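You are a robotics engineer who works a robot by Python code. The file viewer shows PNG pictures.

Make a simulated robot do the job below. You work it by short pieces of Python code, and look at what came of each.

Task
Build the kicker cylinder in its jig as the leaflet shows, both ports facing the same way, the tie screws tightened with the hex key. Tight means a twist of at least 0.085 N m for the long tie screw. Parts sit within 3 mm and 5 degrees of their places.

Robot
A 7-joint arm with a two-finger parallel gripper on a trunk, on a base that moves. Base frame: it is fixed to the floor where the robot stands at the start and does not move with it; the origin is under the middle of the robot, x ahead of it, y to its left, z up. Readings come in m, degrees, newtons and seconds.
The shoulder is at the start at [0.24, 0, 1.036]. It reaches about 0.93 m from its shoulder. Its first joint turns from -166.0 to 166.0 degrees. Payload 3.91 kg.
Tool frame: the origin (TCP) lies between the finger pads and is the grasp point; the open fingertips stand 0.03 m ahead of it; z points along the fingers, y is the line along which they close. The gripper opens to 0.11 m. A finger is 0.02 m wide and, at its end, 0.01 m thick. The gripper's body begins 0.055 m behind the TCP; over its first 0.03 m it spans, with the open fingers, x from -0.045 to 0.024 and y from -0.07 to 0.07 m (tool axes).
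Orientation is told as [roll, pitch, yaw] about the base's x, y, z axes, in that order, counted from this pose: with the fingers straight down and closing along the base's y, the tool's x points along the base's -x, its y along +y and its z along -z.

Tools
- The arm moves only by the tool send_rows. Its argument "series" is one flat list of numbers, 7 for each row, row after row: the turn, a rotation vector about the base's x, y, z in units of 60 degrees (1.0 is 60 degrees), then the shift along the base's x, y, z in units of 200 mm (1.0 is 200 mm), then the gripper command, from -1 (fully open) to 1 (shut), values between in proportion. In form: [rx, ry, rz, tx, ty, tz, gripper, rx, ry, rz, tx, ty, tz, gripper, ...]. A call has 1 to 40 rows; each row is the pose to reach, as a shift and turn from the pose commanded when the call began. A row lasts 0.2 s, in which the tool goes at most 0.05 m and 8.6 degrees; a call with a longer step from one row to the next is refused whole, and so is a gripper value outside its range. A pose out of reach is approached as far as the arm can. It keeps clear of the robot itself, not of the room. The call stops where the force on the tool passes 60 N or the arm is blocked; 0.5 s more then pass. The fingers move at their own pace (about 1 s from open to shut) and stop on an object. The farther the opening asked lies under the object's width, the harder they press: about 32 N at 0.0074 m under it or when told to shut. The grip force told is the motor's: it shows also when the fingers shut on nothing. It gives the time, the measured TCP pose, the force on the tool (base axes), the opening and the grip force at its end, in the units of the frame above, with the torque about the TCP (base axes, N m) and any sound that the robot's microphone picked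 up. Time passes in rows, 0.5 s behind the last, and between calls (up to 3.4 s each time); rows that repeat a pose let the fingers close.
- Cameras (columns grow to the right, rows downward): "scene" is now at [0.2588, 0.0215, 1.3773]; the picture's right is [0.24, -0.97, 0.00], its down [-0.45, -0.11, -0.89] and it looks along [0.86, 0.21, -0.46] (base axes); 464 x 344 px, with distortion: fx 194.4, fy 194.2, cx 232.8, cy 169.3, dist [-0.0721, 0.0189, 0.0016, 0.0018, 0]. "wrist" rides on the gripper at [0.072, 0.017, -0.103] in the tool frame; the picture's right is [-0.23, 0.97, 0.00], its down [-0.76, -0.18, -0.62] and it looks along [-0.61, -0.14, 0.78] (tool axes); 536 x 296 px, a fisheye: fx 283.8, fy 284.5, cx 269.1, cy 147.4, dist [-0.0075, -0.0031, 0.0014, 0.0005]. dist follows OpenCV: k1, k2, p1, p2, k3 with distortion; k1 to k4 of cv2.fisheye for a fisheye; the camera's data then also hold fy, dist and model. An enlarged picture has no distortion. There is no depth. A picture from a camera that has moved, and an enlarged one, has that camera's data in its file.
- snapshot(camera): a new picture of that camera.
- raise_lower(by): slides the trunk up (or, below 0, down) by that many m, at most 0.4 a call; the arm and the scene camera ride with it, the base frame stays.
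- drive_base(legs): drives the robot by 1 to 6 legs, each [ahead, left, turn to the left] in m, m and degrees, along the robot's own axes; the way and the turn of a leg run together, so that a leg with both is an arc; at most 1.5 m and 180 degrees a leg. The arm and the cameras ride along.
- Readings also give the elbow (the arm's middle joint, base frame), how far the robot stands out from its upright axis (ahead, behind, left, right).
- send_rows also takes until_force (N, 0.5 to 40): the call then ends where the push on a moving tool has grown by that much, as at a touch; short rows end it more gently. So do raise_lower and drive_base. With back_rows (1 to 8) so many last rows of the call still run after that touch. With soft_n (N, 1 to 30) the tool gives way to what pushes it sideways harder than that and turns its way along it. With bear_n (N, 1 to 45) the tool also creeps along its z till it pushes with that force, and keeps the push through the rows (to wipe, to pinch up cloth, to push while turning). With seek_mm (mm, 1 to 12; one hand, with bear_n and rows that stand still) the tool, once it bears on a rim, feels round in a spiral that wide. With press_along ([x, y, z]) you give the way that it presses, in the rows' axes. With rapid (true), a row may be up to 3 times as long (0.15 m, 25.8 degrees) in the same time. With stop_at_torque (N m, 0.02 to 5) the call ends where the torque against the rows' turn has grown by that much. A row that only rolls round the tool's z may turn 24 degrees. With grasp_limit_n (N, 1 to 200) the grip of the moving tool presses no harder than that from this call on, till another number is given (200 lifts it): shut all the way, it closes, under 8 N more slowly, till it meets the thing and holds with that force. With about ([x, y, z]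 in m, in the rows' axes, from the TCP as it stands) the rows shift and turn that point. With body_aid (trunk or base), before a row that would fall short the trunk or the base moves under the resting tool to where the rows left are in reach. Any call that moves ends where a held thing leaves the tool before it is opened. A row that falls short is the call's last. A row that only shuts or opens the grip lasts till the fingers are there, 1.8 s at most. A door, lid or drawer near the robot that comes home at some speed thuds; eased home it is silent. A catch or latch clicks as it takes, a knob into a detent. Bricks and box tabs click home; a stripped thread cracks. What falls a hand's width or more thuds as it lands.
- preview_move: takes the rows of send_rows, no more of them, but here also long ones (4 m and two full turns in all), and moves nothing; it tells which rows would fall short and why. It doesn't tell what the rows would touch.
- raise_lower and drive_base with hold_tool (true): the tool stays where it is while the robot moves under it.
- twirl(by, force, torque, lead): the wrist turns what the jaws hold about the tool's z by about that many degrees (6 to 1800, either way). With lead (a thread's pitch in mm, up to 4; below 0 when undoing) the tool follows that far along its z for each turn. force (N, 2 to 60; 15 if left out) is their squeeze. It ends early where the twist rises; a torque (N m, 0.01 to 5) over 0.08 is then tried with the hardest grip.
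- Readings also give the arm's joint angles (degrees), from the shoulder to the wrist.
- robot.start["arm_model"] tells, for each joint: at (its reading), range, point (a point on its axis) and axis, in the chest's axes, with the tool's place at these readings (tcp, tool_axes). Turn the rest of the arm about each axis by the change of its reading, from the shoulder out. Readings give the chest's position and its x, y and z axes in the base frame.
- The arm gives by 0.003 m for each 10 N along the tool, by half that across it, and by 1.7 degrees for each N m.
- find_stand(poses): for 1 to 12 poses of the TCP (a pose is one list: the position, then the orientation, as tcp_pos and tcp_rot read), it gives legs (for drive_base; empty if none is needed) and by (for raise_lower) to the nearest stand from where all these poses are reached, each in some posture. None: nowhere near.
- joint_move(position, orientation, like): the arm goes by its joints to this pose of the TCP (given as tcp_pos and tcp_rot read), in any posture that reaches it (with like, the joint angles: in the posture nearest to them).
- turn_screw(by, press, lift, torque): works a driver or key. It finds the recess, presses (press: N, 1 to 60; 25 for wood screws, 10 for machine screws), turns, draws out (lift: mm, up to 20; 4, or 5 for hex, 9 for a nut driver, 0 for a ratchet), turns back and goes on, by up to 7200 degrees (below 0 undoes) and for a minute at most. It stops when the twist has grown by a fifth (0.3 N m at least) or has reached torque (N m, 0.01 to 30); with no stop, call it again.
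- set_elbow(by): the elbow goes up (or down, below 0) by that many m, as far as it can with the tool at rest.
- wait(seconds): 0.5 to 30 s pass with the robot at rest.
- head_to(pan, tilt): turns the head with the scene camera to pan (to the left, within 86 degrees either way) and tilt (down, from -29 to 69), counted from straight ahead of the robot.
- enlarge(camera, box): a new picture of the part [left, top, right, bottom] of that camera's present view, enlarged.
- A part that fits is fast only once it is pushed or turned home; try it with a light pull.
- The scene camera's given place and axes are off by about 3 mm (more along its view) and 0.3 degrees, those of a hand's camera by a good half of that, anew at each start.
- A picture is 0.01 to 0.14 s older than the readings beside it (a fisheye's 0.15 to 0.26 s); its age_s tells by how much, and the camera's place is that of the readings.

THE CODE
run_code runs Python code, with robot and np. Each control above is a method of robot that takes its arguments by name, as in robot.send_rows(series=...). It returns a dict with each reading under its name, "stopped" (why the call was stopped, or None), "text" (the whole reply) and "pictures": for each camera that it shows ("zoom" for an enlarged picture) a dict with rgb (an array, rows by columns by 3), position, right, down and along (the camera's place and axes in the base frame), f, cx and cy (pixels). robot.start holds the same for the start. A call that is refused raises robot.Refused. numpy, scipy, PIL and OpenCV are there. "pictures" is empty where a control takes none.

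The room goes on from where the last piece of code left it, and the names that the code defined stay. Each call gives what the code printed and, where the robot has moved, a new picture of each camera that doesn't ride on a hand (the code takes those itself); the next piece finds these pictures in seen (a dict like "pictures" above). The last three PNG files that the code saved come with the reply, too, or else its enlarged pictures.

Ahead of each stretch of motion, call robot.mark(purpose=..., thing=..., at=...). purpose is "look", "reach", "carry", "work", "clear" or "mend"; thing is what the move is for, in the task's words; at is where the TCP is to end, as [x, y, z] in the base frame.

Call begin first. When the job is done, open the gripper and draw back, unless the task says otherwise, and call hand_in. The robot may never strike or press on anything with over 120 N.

Request:
begin()

```text
The code runs in /workdir/runs/start0.
time_s: 0.0
tcp_pos: [0.5398, -0.29, 1.0755]
tcp_rot: [0.1, 0.0, 0.1]
wrist_force: [-0.4, -0.5, -0.1]
ft_torque: [-0.01, 0.01, -0.05]
gripper_width: 0.11
grasp_force: 0.0
joint angles: [-12.1, 104.4, 62.5, 107.4, 66.7, 110.6, 76.9]
elbow: [0.5839, 0.0407, 1.1426]
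trunk travel left (down, up): [-0.551, 0.131]
robot x, y, heading: [0.0037, 0.0016, 0.1]
stands out: [0.651, 0.34, 0.34, 0.359]
chest position: [0.1409, -0.0002, 1.0363]
chest axes: [[1.0, 0.0, 0.0], [0.0, 1.0, 0.0], [0.0, 0.0, 1.0]]
head pan, tilt: [13.6, 27.3]
at 0 s; pictures: scene
```

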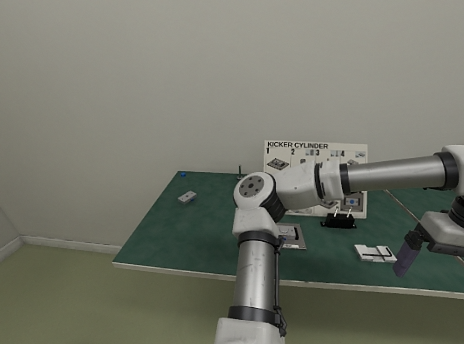

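```python
print(robot.start.keys())
print(robot.start['text'])
print(robot.start['arm_model'])
from PIL import Image
def save(p,name,scale=1):
    im=Image.fromarray(p['rgb'])
    if scale!=1: im=im.resize((int(im.width*scale),int(im.height*scale)),Image.LANCZOS)
    im.save(name)
r=robot.enlarge(camera='scene',box=[255,130,385,230]); print(r['text']); save(r['pictures']['zoom'],'a.png')
print({k:v for k,v in r['pictures']['zoom'].items() if k!='rgb'}, r['pictures']['zoom']['rgb'].shape)
r=robot.snapshot(camera='wrist'); print(r['text']); save(r['pictures']['wrist'],'b.png',2)
print({k:v for k,v in r['pictures']['wrist'].items() if k!='rgb'})
r=robot.snapshot(camera='scene'); save(r['pictures']['scene'],'c.png',2)
```

```text
dict_keys(['stopped', 'text', 'time_s', 'tcp_pos', 'tcp_rot', 'wrist_force', 'ft_torque', 'gripper_width', 'grasp_force', 'joint angles', 'elbow', 'trunk travel left (down, up)', 'robot x, y, heading', 'stands out', 'chest position', 'chest axes', 'head pan, tilt', 'pictures', 'arm_model'])
time_s: 0.0
tcp_pos: [0.5398, -0.29, 1.0755]
tcp_rot: [0.1, 0.0, 0.1]
wrist_force: [-0.4, -0.5, -0.1]
ft_torque: [-0.01, 0.01, -0.05]
gripper_width: 0.11
grasp_force: 0.0
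joint angles: [-12.1, 104.4, 62.5, 107.4, 66.7, 110.6, 76.9]
elbow: [0.5839, 0.0407, 1.1426]
trunk travel left (down, up): [-0.551, 0.131]
robot x, y, heading: [0.0037, 0.0016, 0.1]
stands out: [0.651, 0.34, 0.34, 0.359]
chest position: [0.1409, -0.0002, 1.0363]
chest axes: [[1.0, 0.0, 0.0], [0.0, 1.0, 0.0], [0.0, 0.0, 1.0]]
head pan, tilt: [13.6, 27.3]
{'at': [-12.06, 104.39, 62.54, 107.35, 66.68, 110.62, 76.88], 'range': [[-164.0, 164.0], [-66.0, 124.0], [-147.0, 147.0], [2.0, 147.0], [-164.0, 164.0], [-115.0, 115.0], [-172.0, 172.0]], 'point': [[0.1, 0.0, 0.1], [0.1, 0.0, 0.0], [0.2023, 0.0219, 0.0268], [0.4436, 0.0414, 0.1052], [0.4518, -0.0662, 0.1589], [0.3997, -0.2893, 0.2451], [0.3997, -0.2893, 0.1751]], 'axis': [[0.0, 0.0, -1.0], [0.2089, -0.9779, 0.0], [0.9473, 0.2023, 0.2485], [0.312, -0.4049, -0.8595], [-0.2126, -0.9115, 0.3522], [0.9739, -0.2272, -0.0001], [-0.0001, 0.0, -1.0]], 'slides': [False, False, False, False, False, False, False], 'tcp': [0.3997, -0.2893, 0.0401], 'tool_axes': [[-1.0, 0.0002, 0.0001], [0.0002, 1.0, 0.0], [-0.0001, 0.0, -1.0]]}
3.34 times; it has an f, cx and cy of its own
{'position': array([0.2588, 0.0215, 1.3773]), 'right': array([ 0.2355, -0.9719,  0.    ]), 'down': array([-0.4465, -0.1082, -0.8882]), 'along': array([ 0.8633,  0.2092, -0.4594]), 'f': 648.6, 'cx': -69.3, 'cy': 137.4, 'age_s': 0.029} (348, 464, 3)
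taken
{'position': array([ 0.4688, -0.2724,  1.1799]), 'right': array([ 0.228 ,  0.9737, -0.0016]), 'down': array([ 0.7619, -0.1774,  0.6228]), 'along': array([ 0.6061, -0.1433, -0.7824]), 'f': 283.8, 'cx': 269.1, 'cy': 147.4, 'fy': 284.5, 'dist': array([-0.0075, -0.0031,  0.0014,  0.0005]), 'model': 'fisheye', 'age_s': 0.172}
at 0 s; pictures: a.png, b.png, c.png
```

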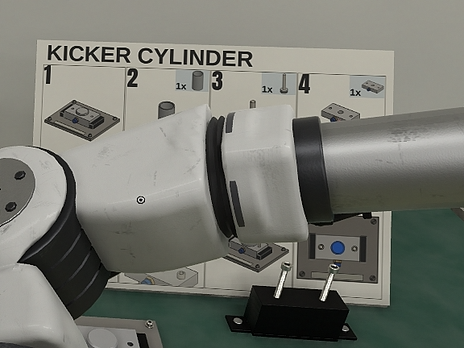

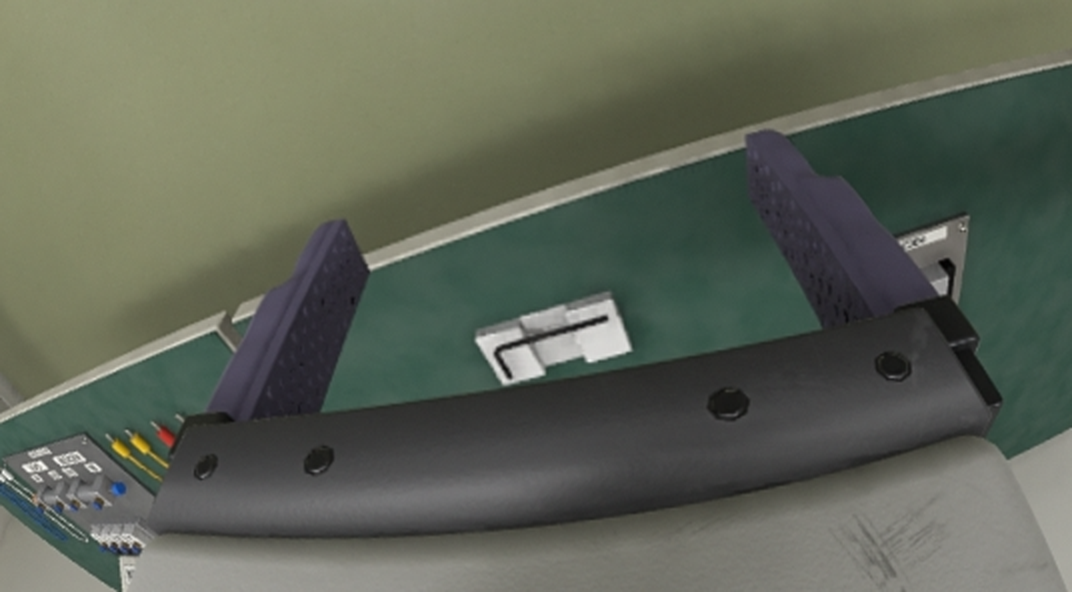

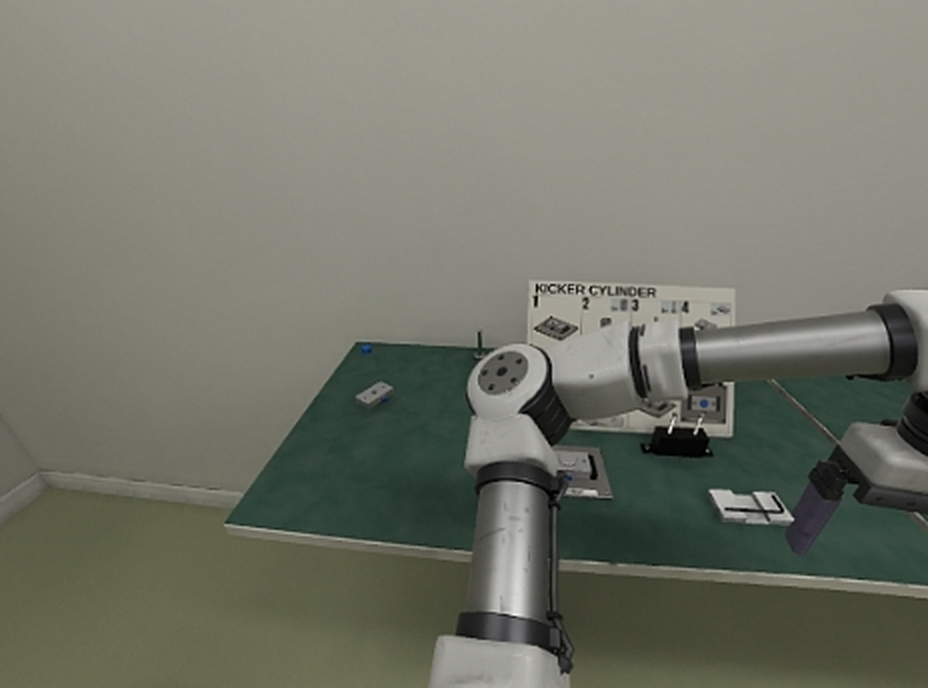

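```python
import cv2
from scipy.spatial.transform import Rotation as Rot
np.set_printoptions(precision=4,suppress=True)
SC_DIST=np.array([-0.0721, 0.0189, 0.0016, 0.0018, 0])
def ray(p,u,v):
    f=p['f']; fy=p.get('fy',f)
    K=np.array([[f,0,p['cx']],[0,fy,p['cy']],[0,0,1.]])
    pt=np.array([[[u,v]]],float)
    if 'dist' in p and p.get('model')=='fisheye':
        x,y=cv2.fisheye.undistortPoints(pt,K,np.array(p['dist'],float))[0,0]
    elif 'dist' in p:
        x,y=cv2.undistortPoints(pt,K,np.array(p['dist'],float))[0,0]
    else:
        x,y=(u-p['cx'])/f,(v-p['cy'])/fy
    d=p['along']+x*p['right']+y*p['down']
    return np.array(p['position']),d/np.linalg.norm(d)
def proj(p,P):
    P=np.atleast_2d(np.array(P,float))-p['position']
    c=np.stack([P@p['right'],P@p['down'],P@p['along']],1)
    f=p['f']; fy=p.get('fy',f)
    K=np.array([[f,0,p['cx']],[0,fy,p['cy']],[0,0,1.]])
    if 'dist' in p and p.get('model')=='fisheye':
        o=cv2.fisheye.projectPoints(c[None],np.zeros(3),np.zeros(3),K,np.array(p['dist'],float))[0][0]
    elif 'dist' in p:
        o=cv2.projectPoints(c,np.zeros(3),np.zeros(3),K,np.array(p['dist'],float))[0][:,0]
    else:
        o=np.stack([f*c[:,0]/c[:,2]+p['cx'],fy*c[:,1]/c[:,2]+p['cy']],1)
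    return o
def onz(p,u,v,z):
    o,d=ray(p,u,v); return o+d*(z-o[2])/d[2]
def tri(*obs):
    A=np.zeros((3,3));b=np.zeros(3);rs=[]
    for p,u,v in obs:
        o,d=ray(p,u,v);M=np.eye(3)-np.outer(d,d);A+=M;b+=M@o;rs.append((o,M))
    X=np.linalg.solve(A,b)
    return X,[float(np.linalg.norm(M@(X-o))) for o,M in rs]
def zoom(cam,box,name=None,scale=2):
    p=robot.enlarge(camera=cam,box=[float(b) for b in box])['pictures']['zoom']
    if name: save(p,name,scale)
    return p
def snap(cam,name=None,scale=2):
    p=robot.snapshot(camera=cam)['pictures'][cam]
    if name: save(p,name,scale)
    return p
s0=snap('scene'); w0=snap('wrist')
print({k:v for k,v in s0.items() if k!='rgb'})
print(tri((s0,725/2,510/2),(w0,607/2,319/2)))
print(tri((s0,612/2,498/2),(w0,968/2,216/2)))
z1=zoom('scene',[165,160,245,220],'a.png')
z2=zoom('scene',[340,225,410,277],'b.png')
z3=zoom('wrist',[220,130,330,200],'c.png')
```

```text
{'position': array([0.2588, 0.0215, 1.3773]), 'right': array([ 0.2355, -0.9719,  0.    ]), 'down': array([-0.4465, -0.1082, -0.8882]), 'along': array([ 0.8633,  0.2092, -0.4594]), 'f': 194.4, 'cx': 232.8, 'cy': 169.3, 'fy': 194.2, 'dist': array([-0.0721,  0.0189,  0.0016,  0.0018,  0.    ]), 'model': 'radial', 'age_s': 0.029}
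(array([ 0.7528, -0.2861,  0.8576]), [0.00014448899783153278, 0.0001444889978317283])
(array([ 0.6311, -0.08  ,  0.9723]), [0.00134223610317774, 0.0013422361031779776])
at 0 s; pictures: a.png, b.png, c.png
```

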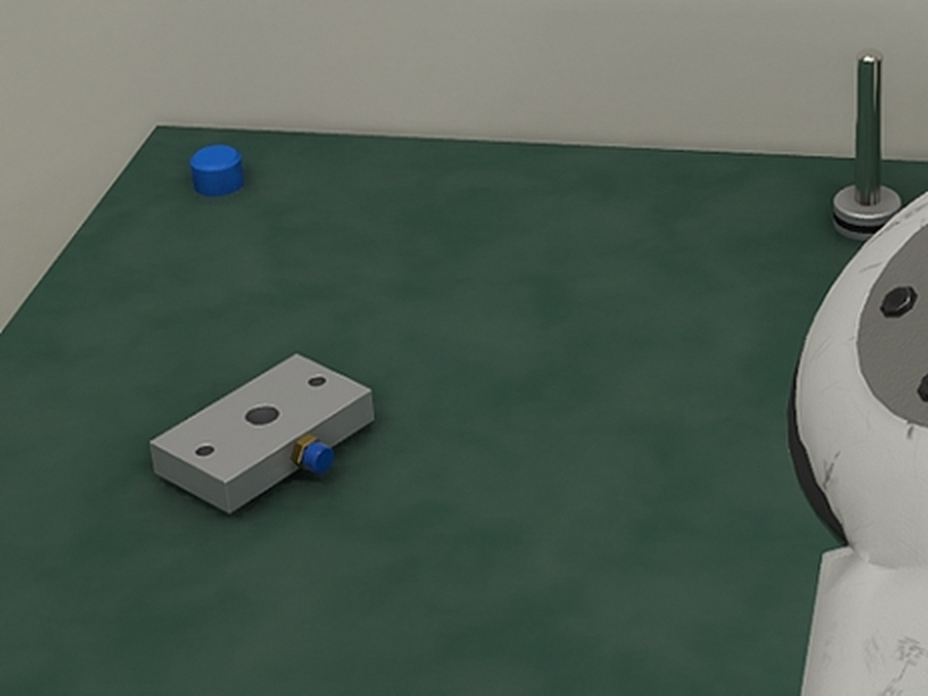

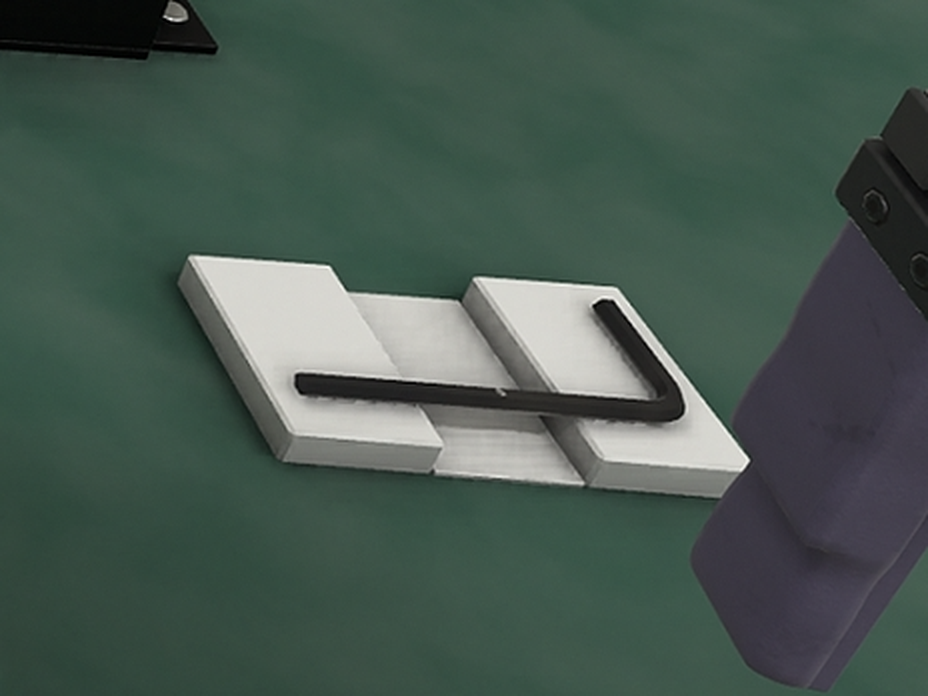

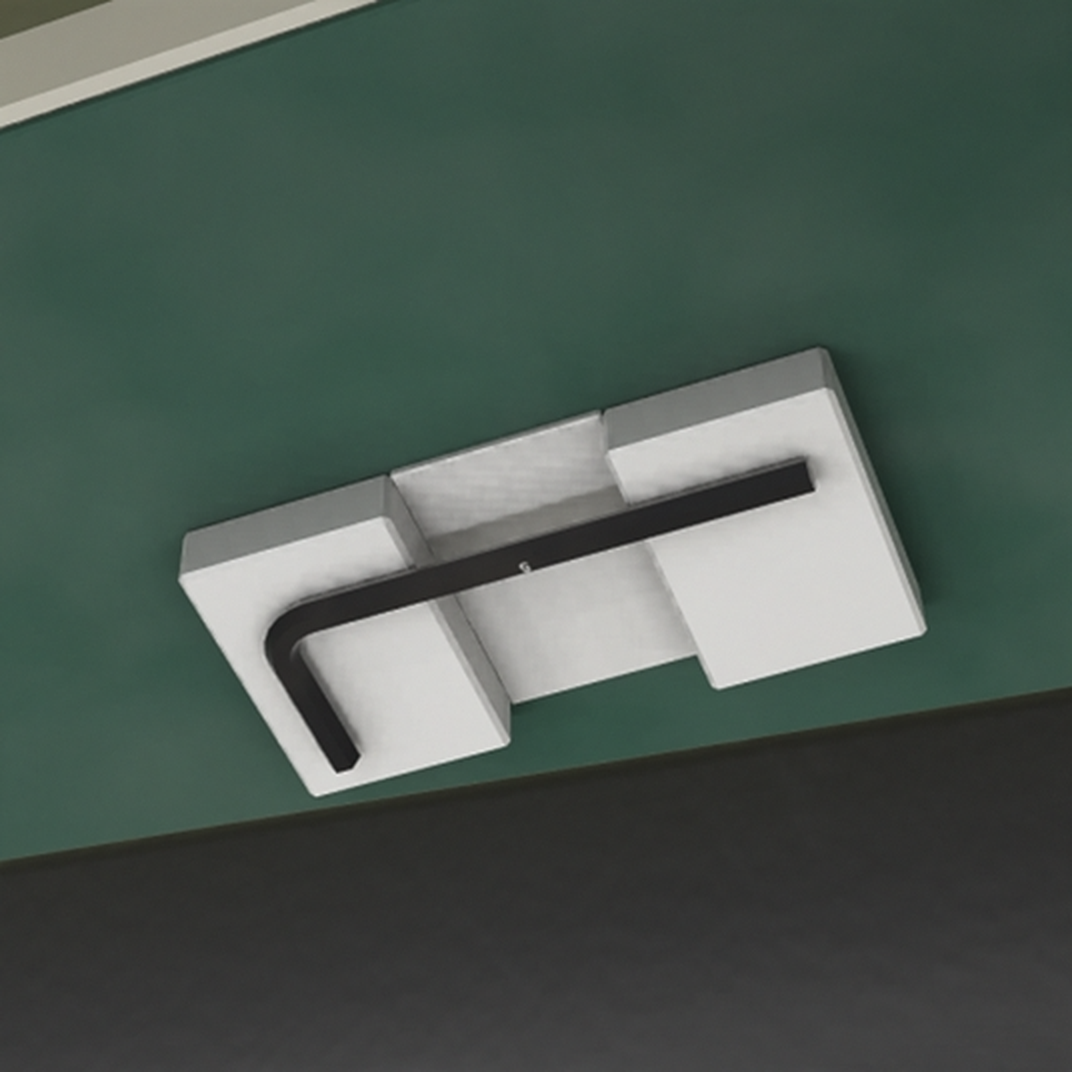

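```python
print(z2['rgb'].shape,z3['rgb'].shape)
pairs={'keytip':((297,381),(810,475)),'rest_fl_top':((292,434),(831,388)),'rest_fl_bot':((283,461),(822,348)),'rest_bl_top':((190,256),(925,632)),'rest_m_top':((599,460),(386,518)),'rest_m_bot':((587,487),(386,477)),'short':((603,303),(346,765)),'b2':((476,277),(509,744))}
for k,(a,b) in pairs.items():
    print(k,tri((z2,a[0]/2,a[1]/2),(z3,b[0]/2,b[1]/2)))
for k,(u,v) in {'cap':(217,185),'plate':(262,445),'piston':(866,225),'corner':(157,126)}.items(): print(k,onz(z1,u/2,v/2,0.845))
for k,(u,v) in {'fl':(225,524),'fr':(927,584),'jig':(612,498),'jig2':(600,448),'screws':(680,455),'leafl':(733,436)}.items(): print(k,onz(s0,u/2,v/2,0.845))
```

```text
(348, 464, 3) (536, 536, 3)
keytip (array([ 0.751 , -0.285 ,  0.8607]), [0.0010897012613588807, 0.0010897012613589935])
rest_fl_top (array([ 0.7353, -0.2792,  0.8591]), [0.000820891318795643, 0.0008208913187956595])
rest_fl_bot (array([ 0.7346, -0.2796,  0.8499]), [0.0008046595702198983, 0.0008046595702201429])
rest_bl_top (array([ 0.7903, -0.2718,  0.8591]), [0.0007683182007927761, 0.0007683182007925947])
rest_m_top (array([ 0.748 , -0.3531,  0.8563]), [0.0006897566501949096, 0.0006897566501948944])
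rest_m_bot (array([ 0.7471, -0.3531,  0.8471]), [0.0006884970320423433, 0.0006884970320427172])
short (array([ 0.7974, -0.3728,  0.861 ]), [0.0006716643655247056, 0.0006716643655246415])
b2 (array([ 0.8008, -0.3448,  0.8591]), [0.0007869738365009773, 0.0007869738365006061])
cap [1.114  0.5152 0.845 ]
plate [0.922 0.4   0.845]
piston [1.1508 0.1994 0.845 ]
corner [1.1634 0.5733 0.845 ]
fl [0.5483 0.4847 0.845 ]
fr [ 0.6935 -0.5281  0.845 ]
jig [ 0.7505 -0.112   0.845 ]
jig2 [ 0.8705 -0.099   0.845 ]
screws [ 0.8843 -0.2493  0.845 ]
leafl [ 0.9662 -0.3711  0.845 ]
at 0 s; pictures: none, as the robot has not moved
```

```python
R0=np.array([[-1,0,0],[0,1,0],[0,0,-1.]])  # columns: tool axes in base at rpy=0
def rpy(r,p,y): return Rot.from_euler('xyz',[r,p,y],degrees=True)
def toolR(rot): return rot.as_matrix()@R0
ST={'pos':np.array(robot.start['tcp_pos']),'rot':rpy(0,0,0),'g':-1.0,'last':robot.start}
def gw(w): return float(np.clip(1-2*w/0.11,-1,1))
def upd(r):
    ST['last']=r; ST['pos']=np.array(r['tcp_pos'],float); ST['rot']=rpy(*r['tcp_rot']); return r
def brief(r):
    ks=['time_s','tcp_pos','tcp_rot','wrist_force','ft_torque','gripper_width','grasp_force','joint angles','elbow']
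    print('stopped:',r['stopped'],'|',' '.join(f"{k}={r.get(k)}" for k in ks))
    known=set(robot.start.keys())
    ex={k:v for k,v in r.items() if k not in known}
    if ex: print('   extra:',ex)
    lines=[l for l in r['text'].split('\n') if l.split(':')[0] not in r]
    if lines: print('   text:',lines)
def plan(wps,v=0.04,w=7.5,blend=0.03,ease=True,p0=None,r0=None,g0=None):
    """wps: list of (pos,rot or None,grip or None[,v]). returns list of (pos,rot,g) rows"""
    P=[ST['pos'] if p0 is None else p0];Rr=[ST['rot'] if r0 is None else r0];G=[ST['g'] if g0 is None else g0];V=[]
    for wp in wps:
        P.append(np.array(wp[0],float));Rr.append(wp[1] if wp[1] is not None else Rr[-1]);G.append(wp[2] if wp[2] is not None else G[-1]);V.append(wp[3] if len(wp)>3 else v)
    T=[0]
    for i in range(len(wps)):
        T.append(T[-1]+max(np.linalg.norm(P[i+1]-P[i])/V[i],np.degrees((Rr[i+1]*Rr[i].inv()).magnitude())/w,0.3))
    T=np.array(T)
    def at(t):
        t=min(max(t,0),T[-1]); i=min(np.searchsorted(T,t,side='right')-1,len(wps)-1); a=(t-T[i])/(T[i+1]-T[i])
        return P[i]+a*(P[i+1]-P[i]),Rot.from_rotvec(a*(Rr[i+1]*Rr[i].inv()).as_rotvec())*Rr[i],G[i]+a*(G[i+1]-G[i])
    W=2.0 if ease else 0.0   # moving average over W rows: eases the ends and rounds the corners
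    n=int(np.ceil(T[-1]+W-1e-6)); out=[]
    for k in range(1,n+1):
        t=k*(T[-1]+W)/n
        ss=[at(t-s) for s in (np.linspace(0,W,9) if W else [0])]
        out.append((np.mean([s[0] for s in ss],0),Rot.concatenate([s[1] for s in ss]).mean(),float(np.mean([s[2] for s in ss]))))
    return out
def series(rows,p0=None,r0=None):
    p0=ST['pos'] if p0 is None else p0; r0=ST['rot'] if r0 is None else r0
    s=[]
    for p,r,g in rows:
        s+=list(np.degrees((r*r0.inv()).as_rotvec())/60)+list((p-p0)/0.2)+[float(np.clip(g,-1,1))]
    return [float(x) for x in s]
def run(rows,quiet=False,**kw):
    assert len(rows)<=40,len(rows)
    r=robot.send_rows(series=series(rows),**kw)
    ST['last']=r; ST['g']=rows[-1][2]
    if r['stopped'] or any(k in kw for k in('bear_n','soft_n','about')) or np.linalg.norm(np.array(r['tcp_pos'])-rows[-1][0])>0.004: upd(r)
    else: ST['pos']=rows[-1][0].copy(); ST['rot']=rows[-1][1]
    if not quiet: brief(r)
    return r
def go(*wps,v=0.04,w=7.5,ease=True,**kw): return run(plan(wps,v=v,w=w,ease=ease),**kw)
def prev(*wps,v=0.04,w=7.5):
    rows=plan(wps,v=v,w=w); r=robot.preview_move(series=series(rows)); print(len(rows),'rows:',r['text']); return r
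AM=robot.start['arm_model']
def fk(q,chest=None,axes=None):
    chest=np.array(ST['last']['chest position']) if chest is None else np.array(chest); axes=np.array(ST['last']['chest axes']).T if axes is None else axes
    Rm=np.eye(3);t=np.zeros(3);pts=[]
    for i in range(7):
        a=np.array(AM['axis'][i]);p=np.array(AM['point'][i]);Ri=Rot.from_rotvec(a/np.linalg.norm(a)*np.radians(q[i]-AM['at'][i])).as_matrix()
        pts.append(Rm@p+t); t=Rm@(p-Ri@p)+t; Rm=Rm@Ri
    tcp=Rm@np.array(AM['tcp'])+t
    return chest+axes@tcp,axes@Rm@np.array(AM['tool_axes']).T,[chest+axes@p for p in pts]
prev(([0.70,-0.08,1.08],rpy(0,0,4),None),([0.74,0.20,1.08],rpy(0,0,8),None))
r=robot.find_stand(poses=[[1.114,0.515,0.885,0,0,30],[1.15,0.2,0.93,0,0,0],[0.92,0.4,0.88,0,0,30],[0.8,-0.05,0.9,0,0,8],[0.8,-0.05,1.08,0,0,8],[0.88,-0.25,1.0,0,0,8],[0.75,-0.33,0.89,0,0,98]]);print(r['text'])
```

```text
16 rows: every row is in reach
legs: [[0.375, 0.075, 0.0], [0.0, 0.0, 15.0]]
by: 0.0
at 0 s; pictures: scene
```

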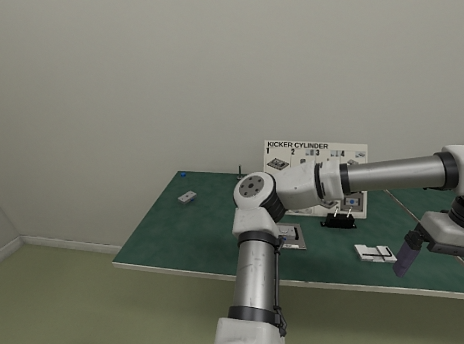

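```python
robot.mark(purpose='reach',thing='barrel of the kicker cylinder',at=[0.74,0.22,1.08])
r=go(([0.67,-0.08,1.08],rpy(0,0,4),None),([0.74,0.22,1.08],rpy(0,0,8),None),v=0.045)
s1=snap('scene','c.png'); w1=snap('wrist','b.png')
zl=zoom('scene',[258,135,374,222],'a.png',3)
```

```text
stopped: None | time_s=3.5 tcp_pos=[0.7387, 0.2216, 1.0799] tcp_rot=[0.0, 0.2, 7.6] wrist_force=[0.5, 0.1, -0.5] ft_torque=[0.02, 0.02, 0.02] gripper_width=0.11 grasp_force=0.1 joint angles=[-65.6, 106.9, 71.9, 79.2, 75.7, 110.5, 153.4] elbow=[0.4118, 0.2933, 1.1509]
   extra: {"joints allow a turn about the tool's z of": [20.0, -190.0]}
at 4 s; pictures: scene, c.png, b.png, a.png
```

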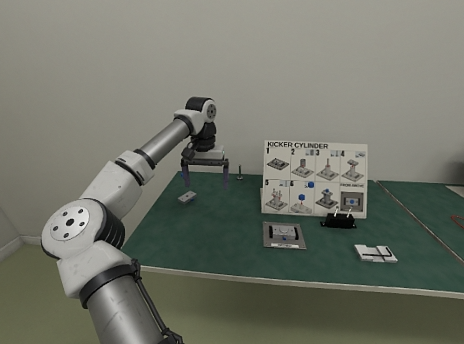

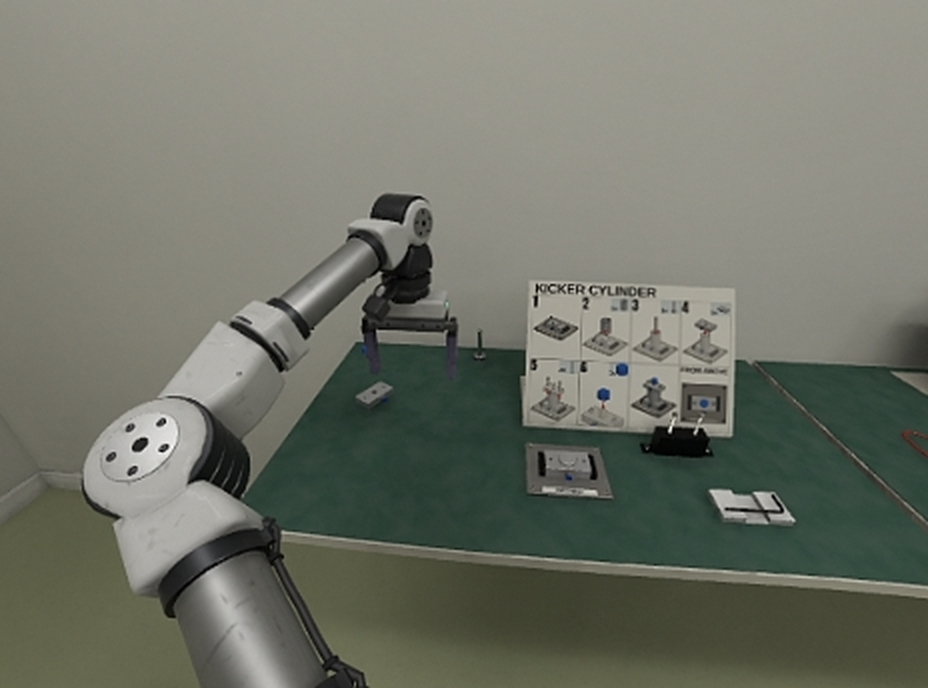

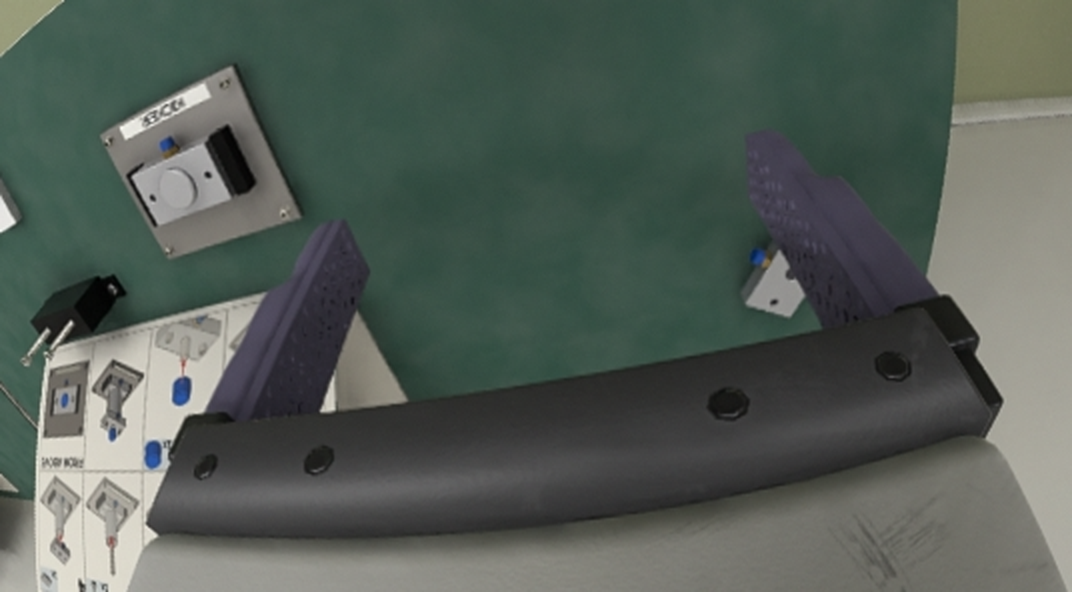

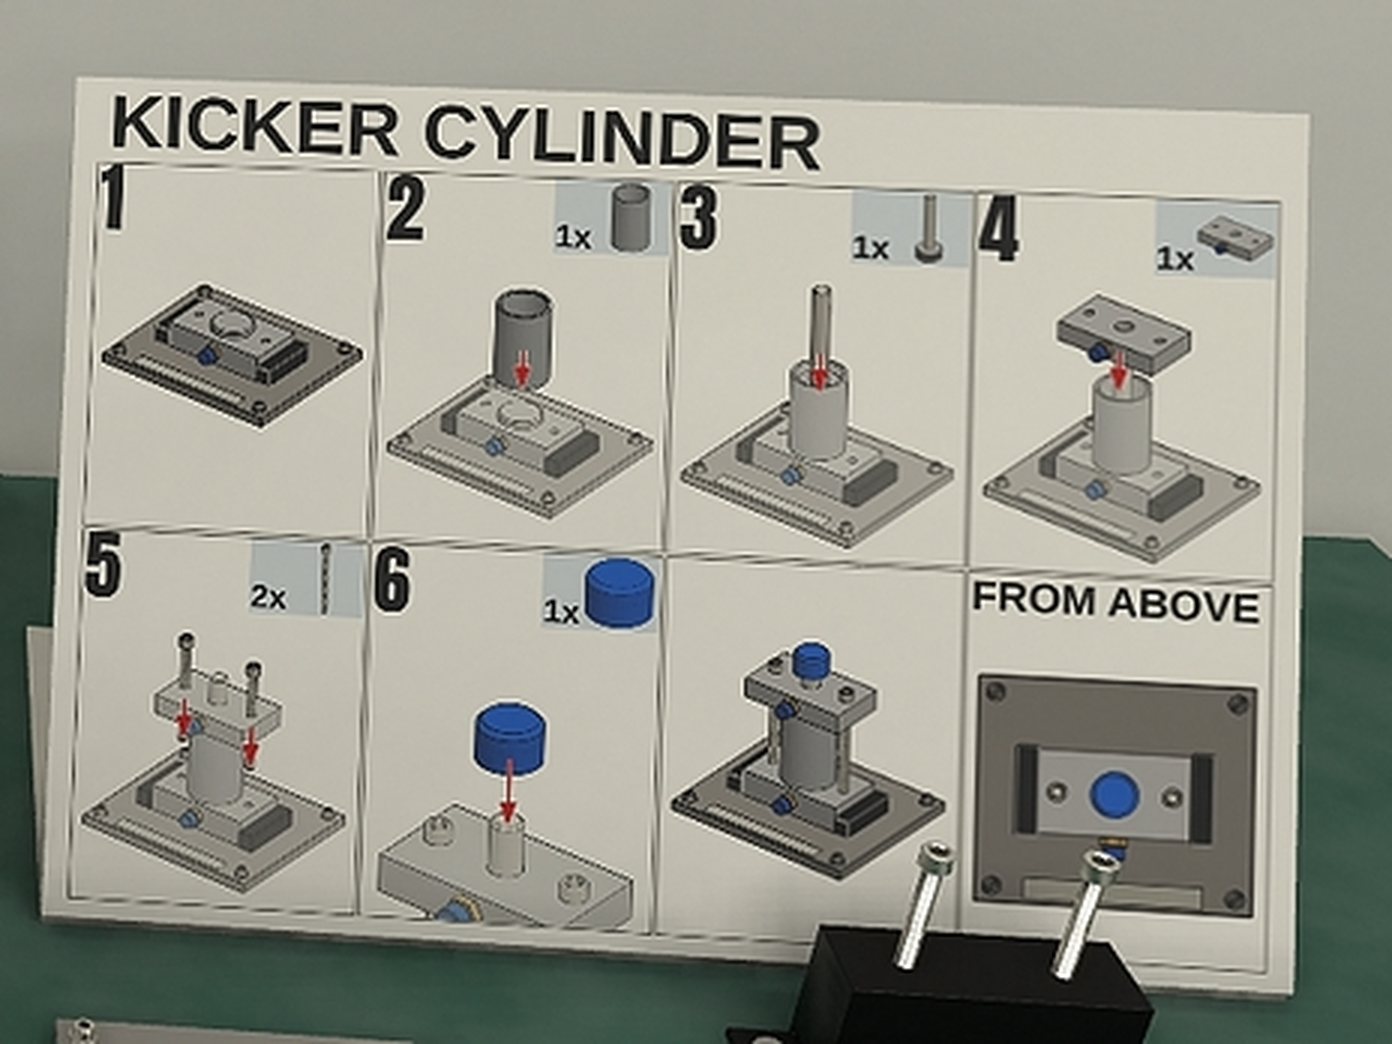

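```python
zj=zoom('scene',[252,212,318,260],'a.png')
zw=zoom('wrist',[45,25,155,135],'b.png')
zr=zoom('scene',[340,140,464,260],'c.png')
```

```text
at 4 s; pictures: a.png, b.png, c.png
```

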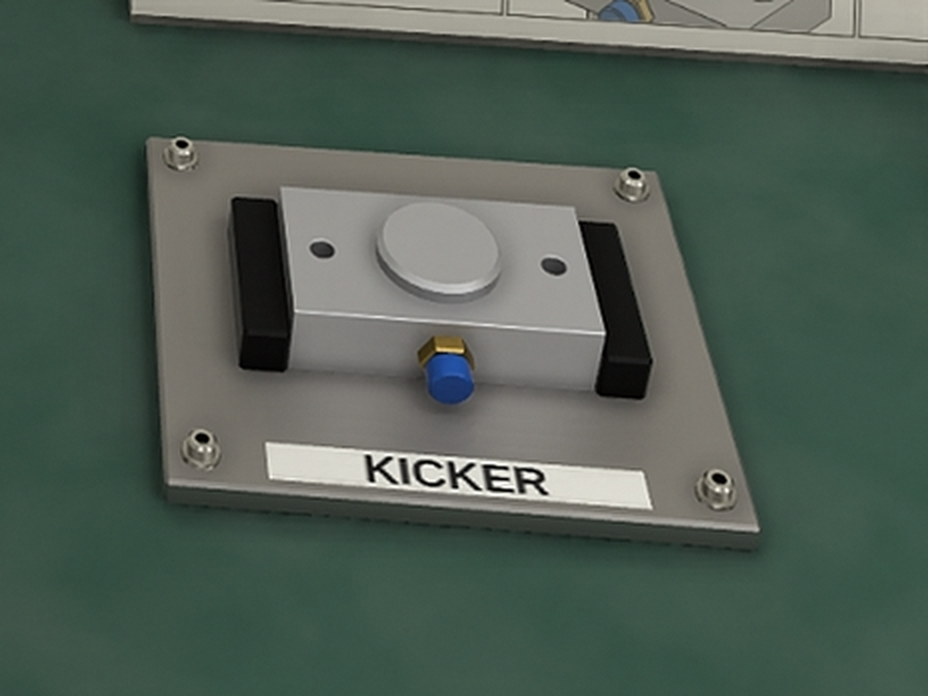

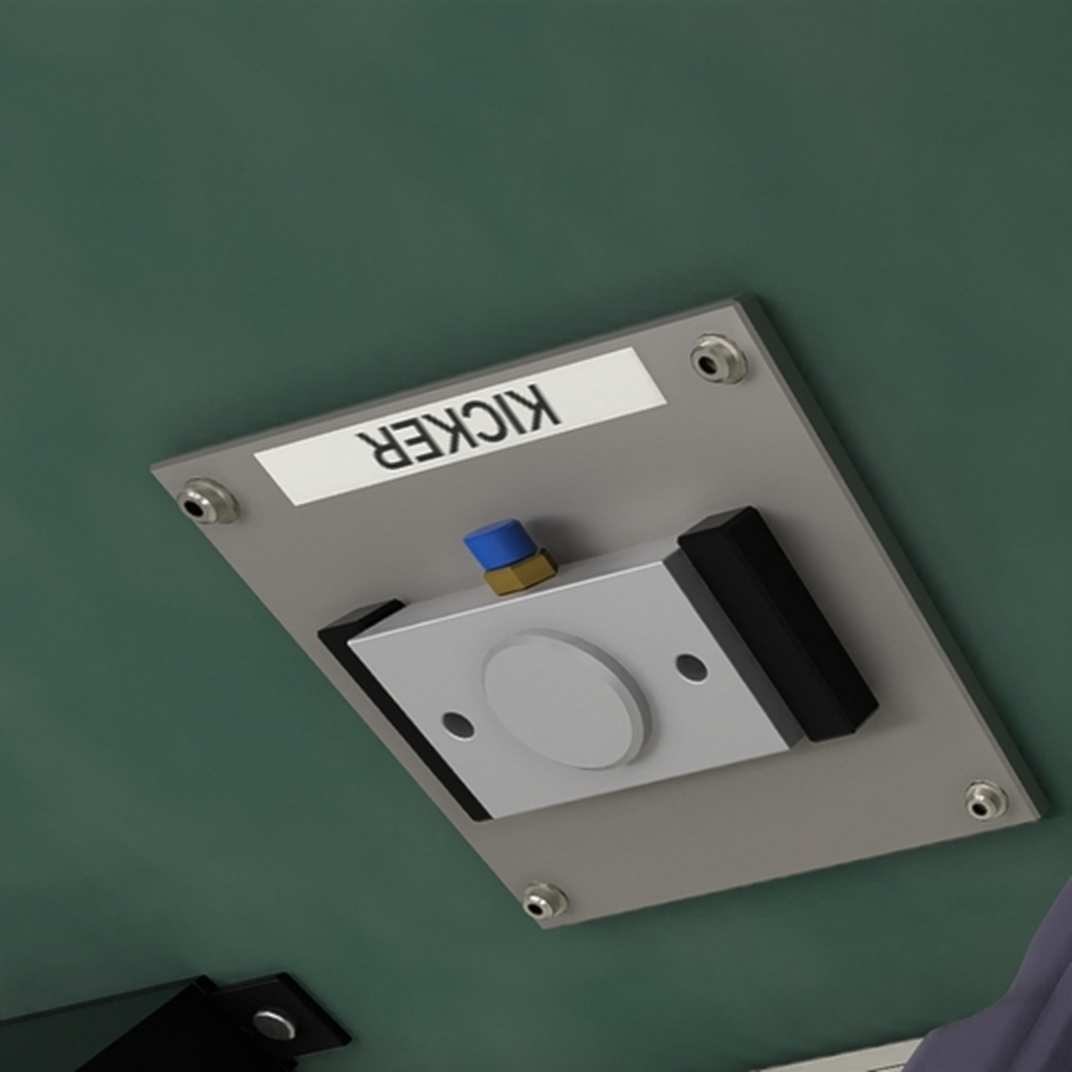

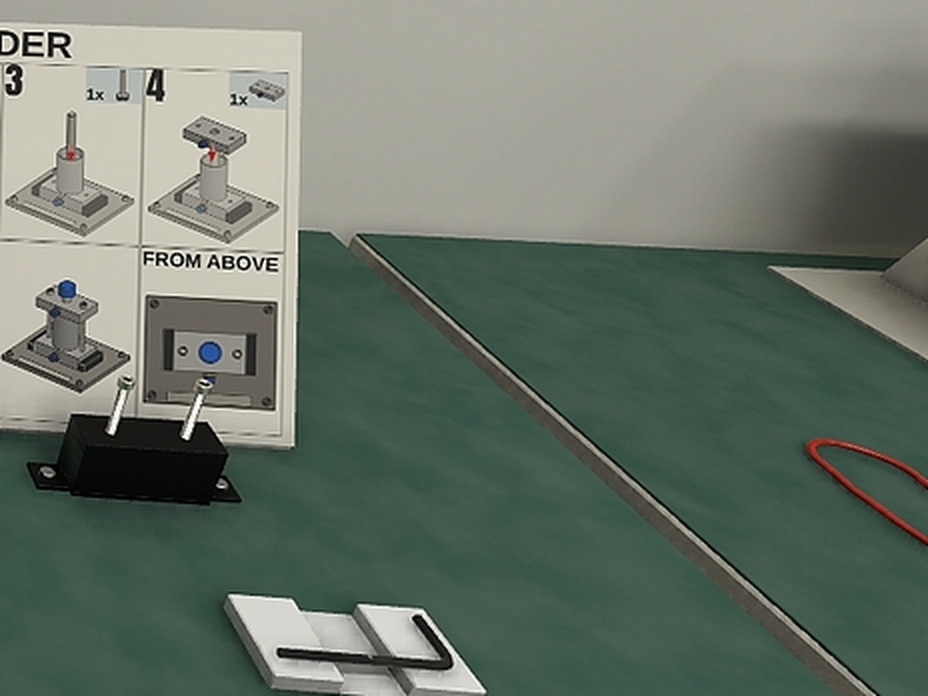

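```python
za=zoom('scene',[205,150,295,218],'a.png')
zb=zoom('wrist',[130,130,230,230],'b.png')
zc=zoom('wrist',[0,120,80,200],'c.png')
pairs={'holeL':((322,250),(691,668)),'holeR':((554,266),(458,725)),'FL':((294,312),(663,561)),'FR':((605,332),(349,644)),'BL':((280,187),(789,750)),'boss':((439,243),(561,703)),'jFL':((168,485),(733,301)),'jFR':((759,528),(151,468)),'jBL':((147,139),(1036,821)),'jBR':((657,172),(545,928)),'lab1':((265,442),(667,402)),'lab2':((268,479),(633,348)),'lab3':((653,509),(253,453)),'lab4':((644,471),(296,505)),'jFLb':((168,501),(752,294))}
for k,(a,b) in pairs.items():
    print(k,tri((zj,a[0]/2-.25,a[1]/2-.25),(zw,b[0]/2-.25,b[1]/2-.25)))
```

```text
holeL (array([ 0.7851, -0.0046,  0.8772]), [0.00017178123625811174, 0.00017178123625806105])
holeR (array([ 0.7932, -0.0619,  0.8772]), [0.000309571181684215, 0.0003095711816839983])
FL (array([0.7626, 0.0013, 0.8768]), [0.00023085074379326477, 0.0002308507437932904])
FR (array([ 0.7734, -0.0735,  0.8772]), [0.000344582019826171, 0.0003445820198260928])
BL (array([0.8056, 0.0072, 0.8772]), [7.783658252703734e-05, 7.783658252683306e-05])
boss (array([ 0.7886, -0.0328,  0.8822]), [0.0006920709193254978, 0.0006920709193255927])
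jFL (array([0.7206, 0.0269, 0.856 ]), [0.0001351313437862009, 0.0001351313437862471])
jFR (array([ 0.7401, -0.1099,  0.8565]), [0.0004162592628165145, 0.00041625926281643754])
jBL (array([0.8382, 0.0436, 0.8572]), [0.000366126304879303, 0.00036612630487944264])
jBR (array([ 0.858 , -0.094 ,  0.8565]), [0.0004885386017766775, 0.0004885386017764602])
lab1 (array([0.7372, 0.0052, 0.8579]), [0.00033585511498858867, 0.00033585511498858525])
lab2 (array([0.7268, 0.0036, 0.8574]), [0.00017176525250924053, 0.00017176525250925493])
lab3 (array([ 0.739 , -0.0857,  0.8575]), [0.00042497137642116806, 0.00042497137642124656])
lab4 (array([ 0.7501, -0.0842,  0.8574]), [0.0005315941751581248, 0.000531594175158285])
jFLb (array([0.7211, 0.0268, 0.8495]), [0.0006118055561848944, 0.0006118055561850378])
at 4 s; pictures: a.png, b.png, c.png
```

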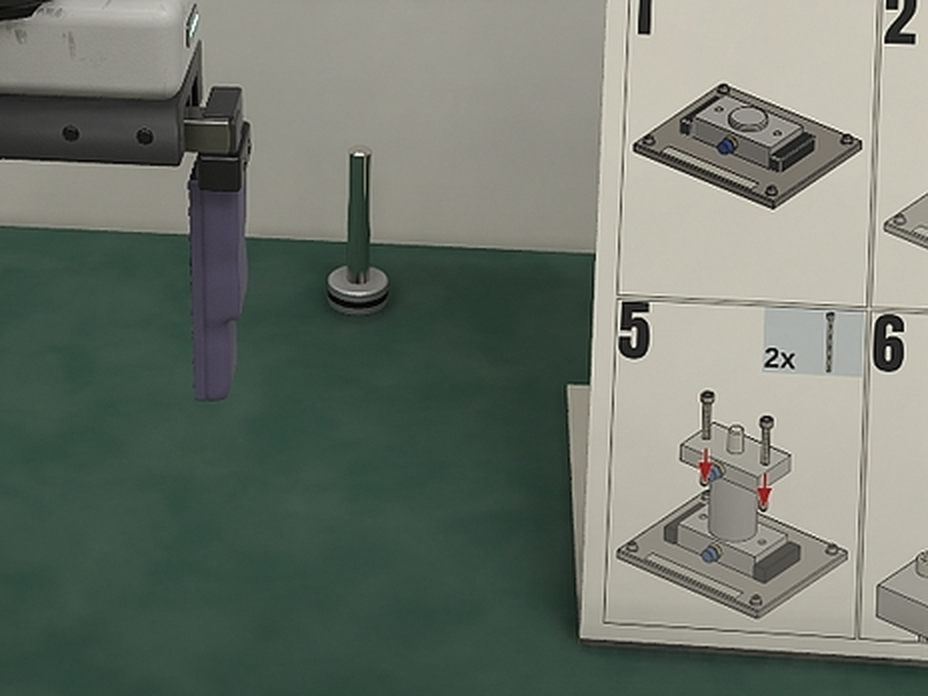

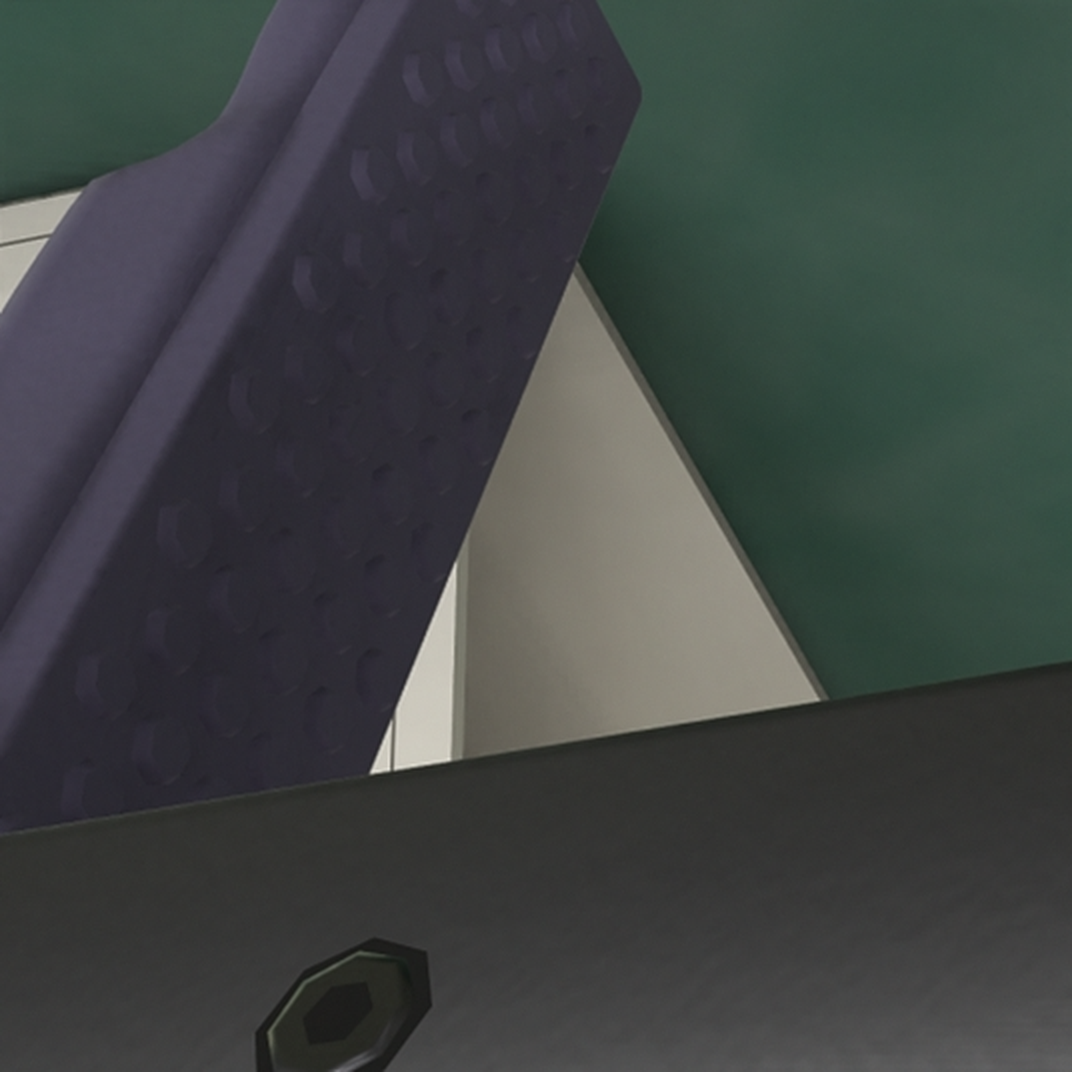

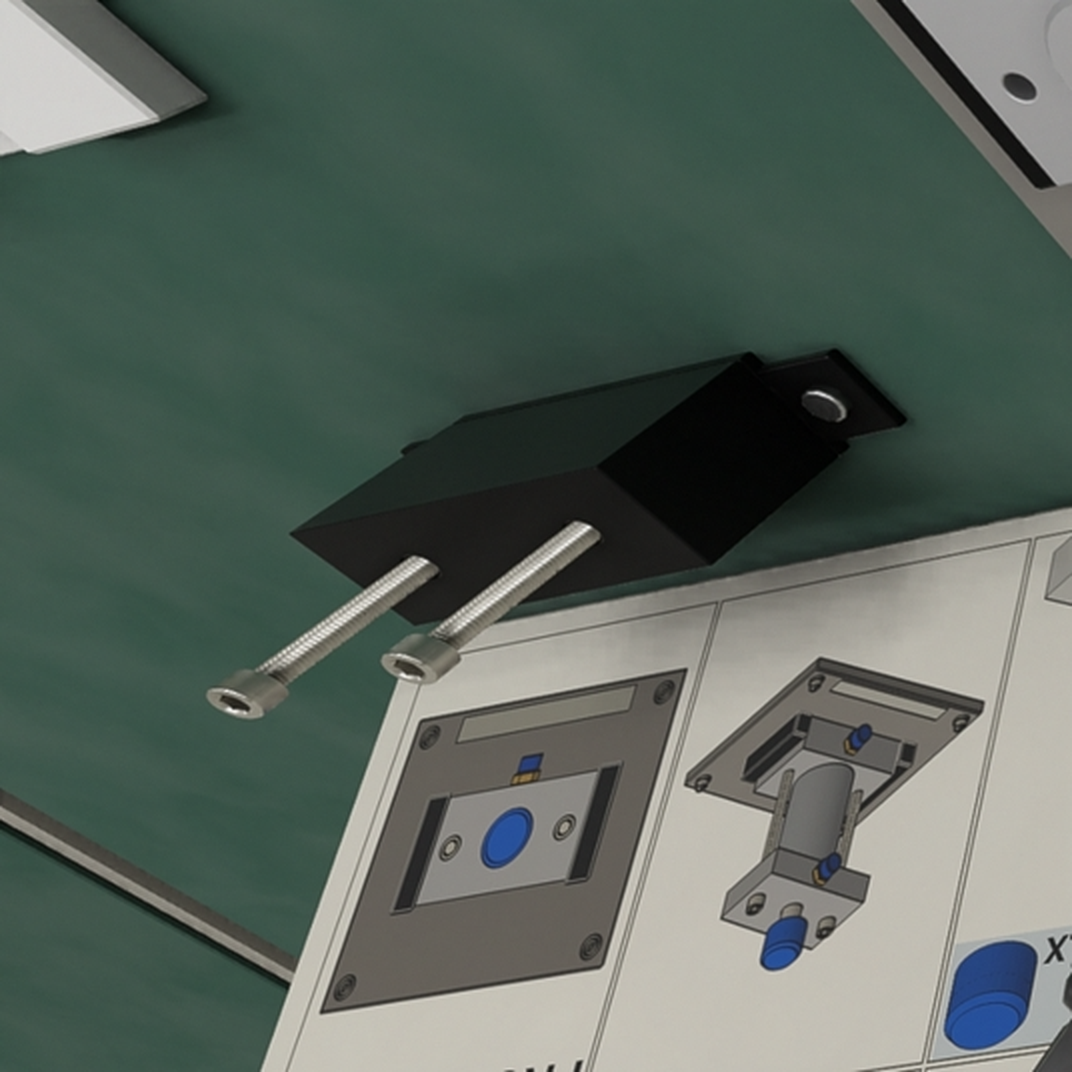

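```python
TZ=0.850
bl=onz(zl,42/3,918/3,TZ+.002); br=onz(zl,1292/3,994/3,TZ+.002); print(bl,br,np.linalg.norm(bl-br))
e=(bl-br)/np.linalg.norm(bl-br); print('yaw',np.degrees(np.arctan2(-e[0],e[1])))
for (u,v),b in (((77,77),bl),((1310,114),br)):
    o,d=ray(zl,u/3,v/3); t=((b-o)@e)/(d@e); print('top',o+t*d)
print('foot back left',onz(za,567/2,385/2,TZ+.003))
print('table back',onz(za,590/2,253/2,TZ),onz(zr,330/2,232/2,TZ),onz(z1,157/2,126/2,TZ))
print('table front',onz(s0,225/2,524/2,TZ),onz(s1,927/2,584/2,TZ))
print('screw L',tri((zl,936/3,848/3),(zc,408/2,665/2)),'R',tri((zl,1101/3,858/3),(zc,235/2,703/2)))
print('screw L base',tri((zl,906/3,964/3),(zc,584/2,531/2)),'R',tri((zl,1064/3,974/3),(zc,423/2,566/2)))
print('piston',onz(za,358/2,283/2,TZ+.014))
zq=zoom('scene',[90,240,250,344],'a.png')
zs=zoom('scene',[315,198,363,234],'b.png')
```

```text
[0.8946 0.0537 0.852 ] [ 0.9553 -0.3637  0.852 ] 0.4217920003446419
yaw 8.28592574520916
top [1.0361 0.0743 1.116 ]
top [ 1.1021 -0.3423  1.1142]
foot back left [1.0821 0.0804 0.853 ]
table back [1.2241 0.0836 0.85  ] [ 1.3077 -0.5142  0.85  ] [1.1549 0.5682 0.85  ]
table front [0.5456 0.4804 0.85  ] [ 0.6894 -0.5229  0.85  ]
screw L (array([ 0.8846, -0.2162,  0.9402]), [0.0007357583138403367, 0.0007357583138405476]) R (array([ 0.8923, -0.2647,  0.9396]), [0.0004990642822676729, 0.0004990642822678681])
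screw L base (array([ 0.8863, -0.2187,  0.8941]), [7.041007983741096e-05, 7.04100798373102e-05]) R (array([ 0.8933, -0.2663,  0.8939]), [0.00014372233161747484, 0.00014372233161742521])
piston [1.1374 0.1965 0.864 ]
at 4 s; pictures: a.png, b.png
```

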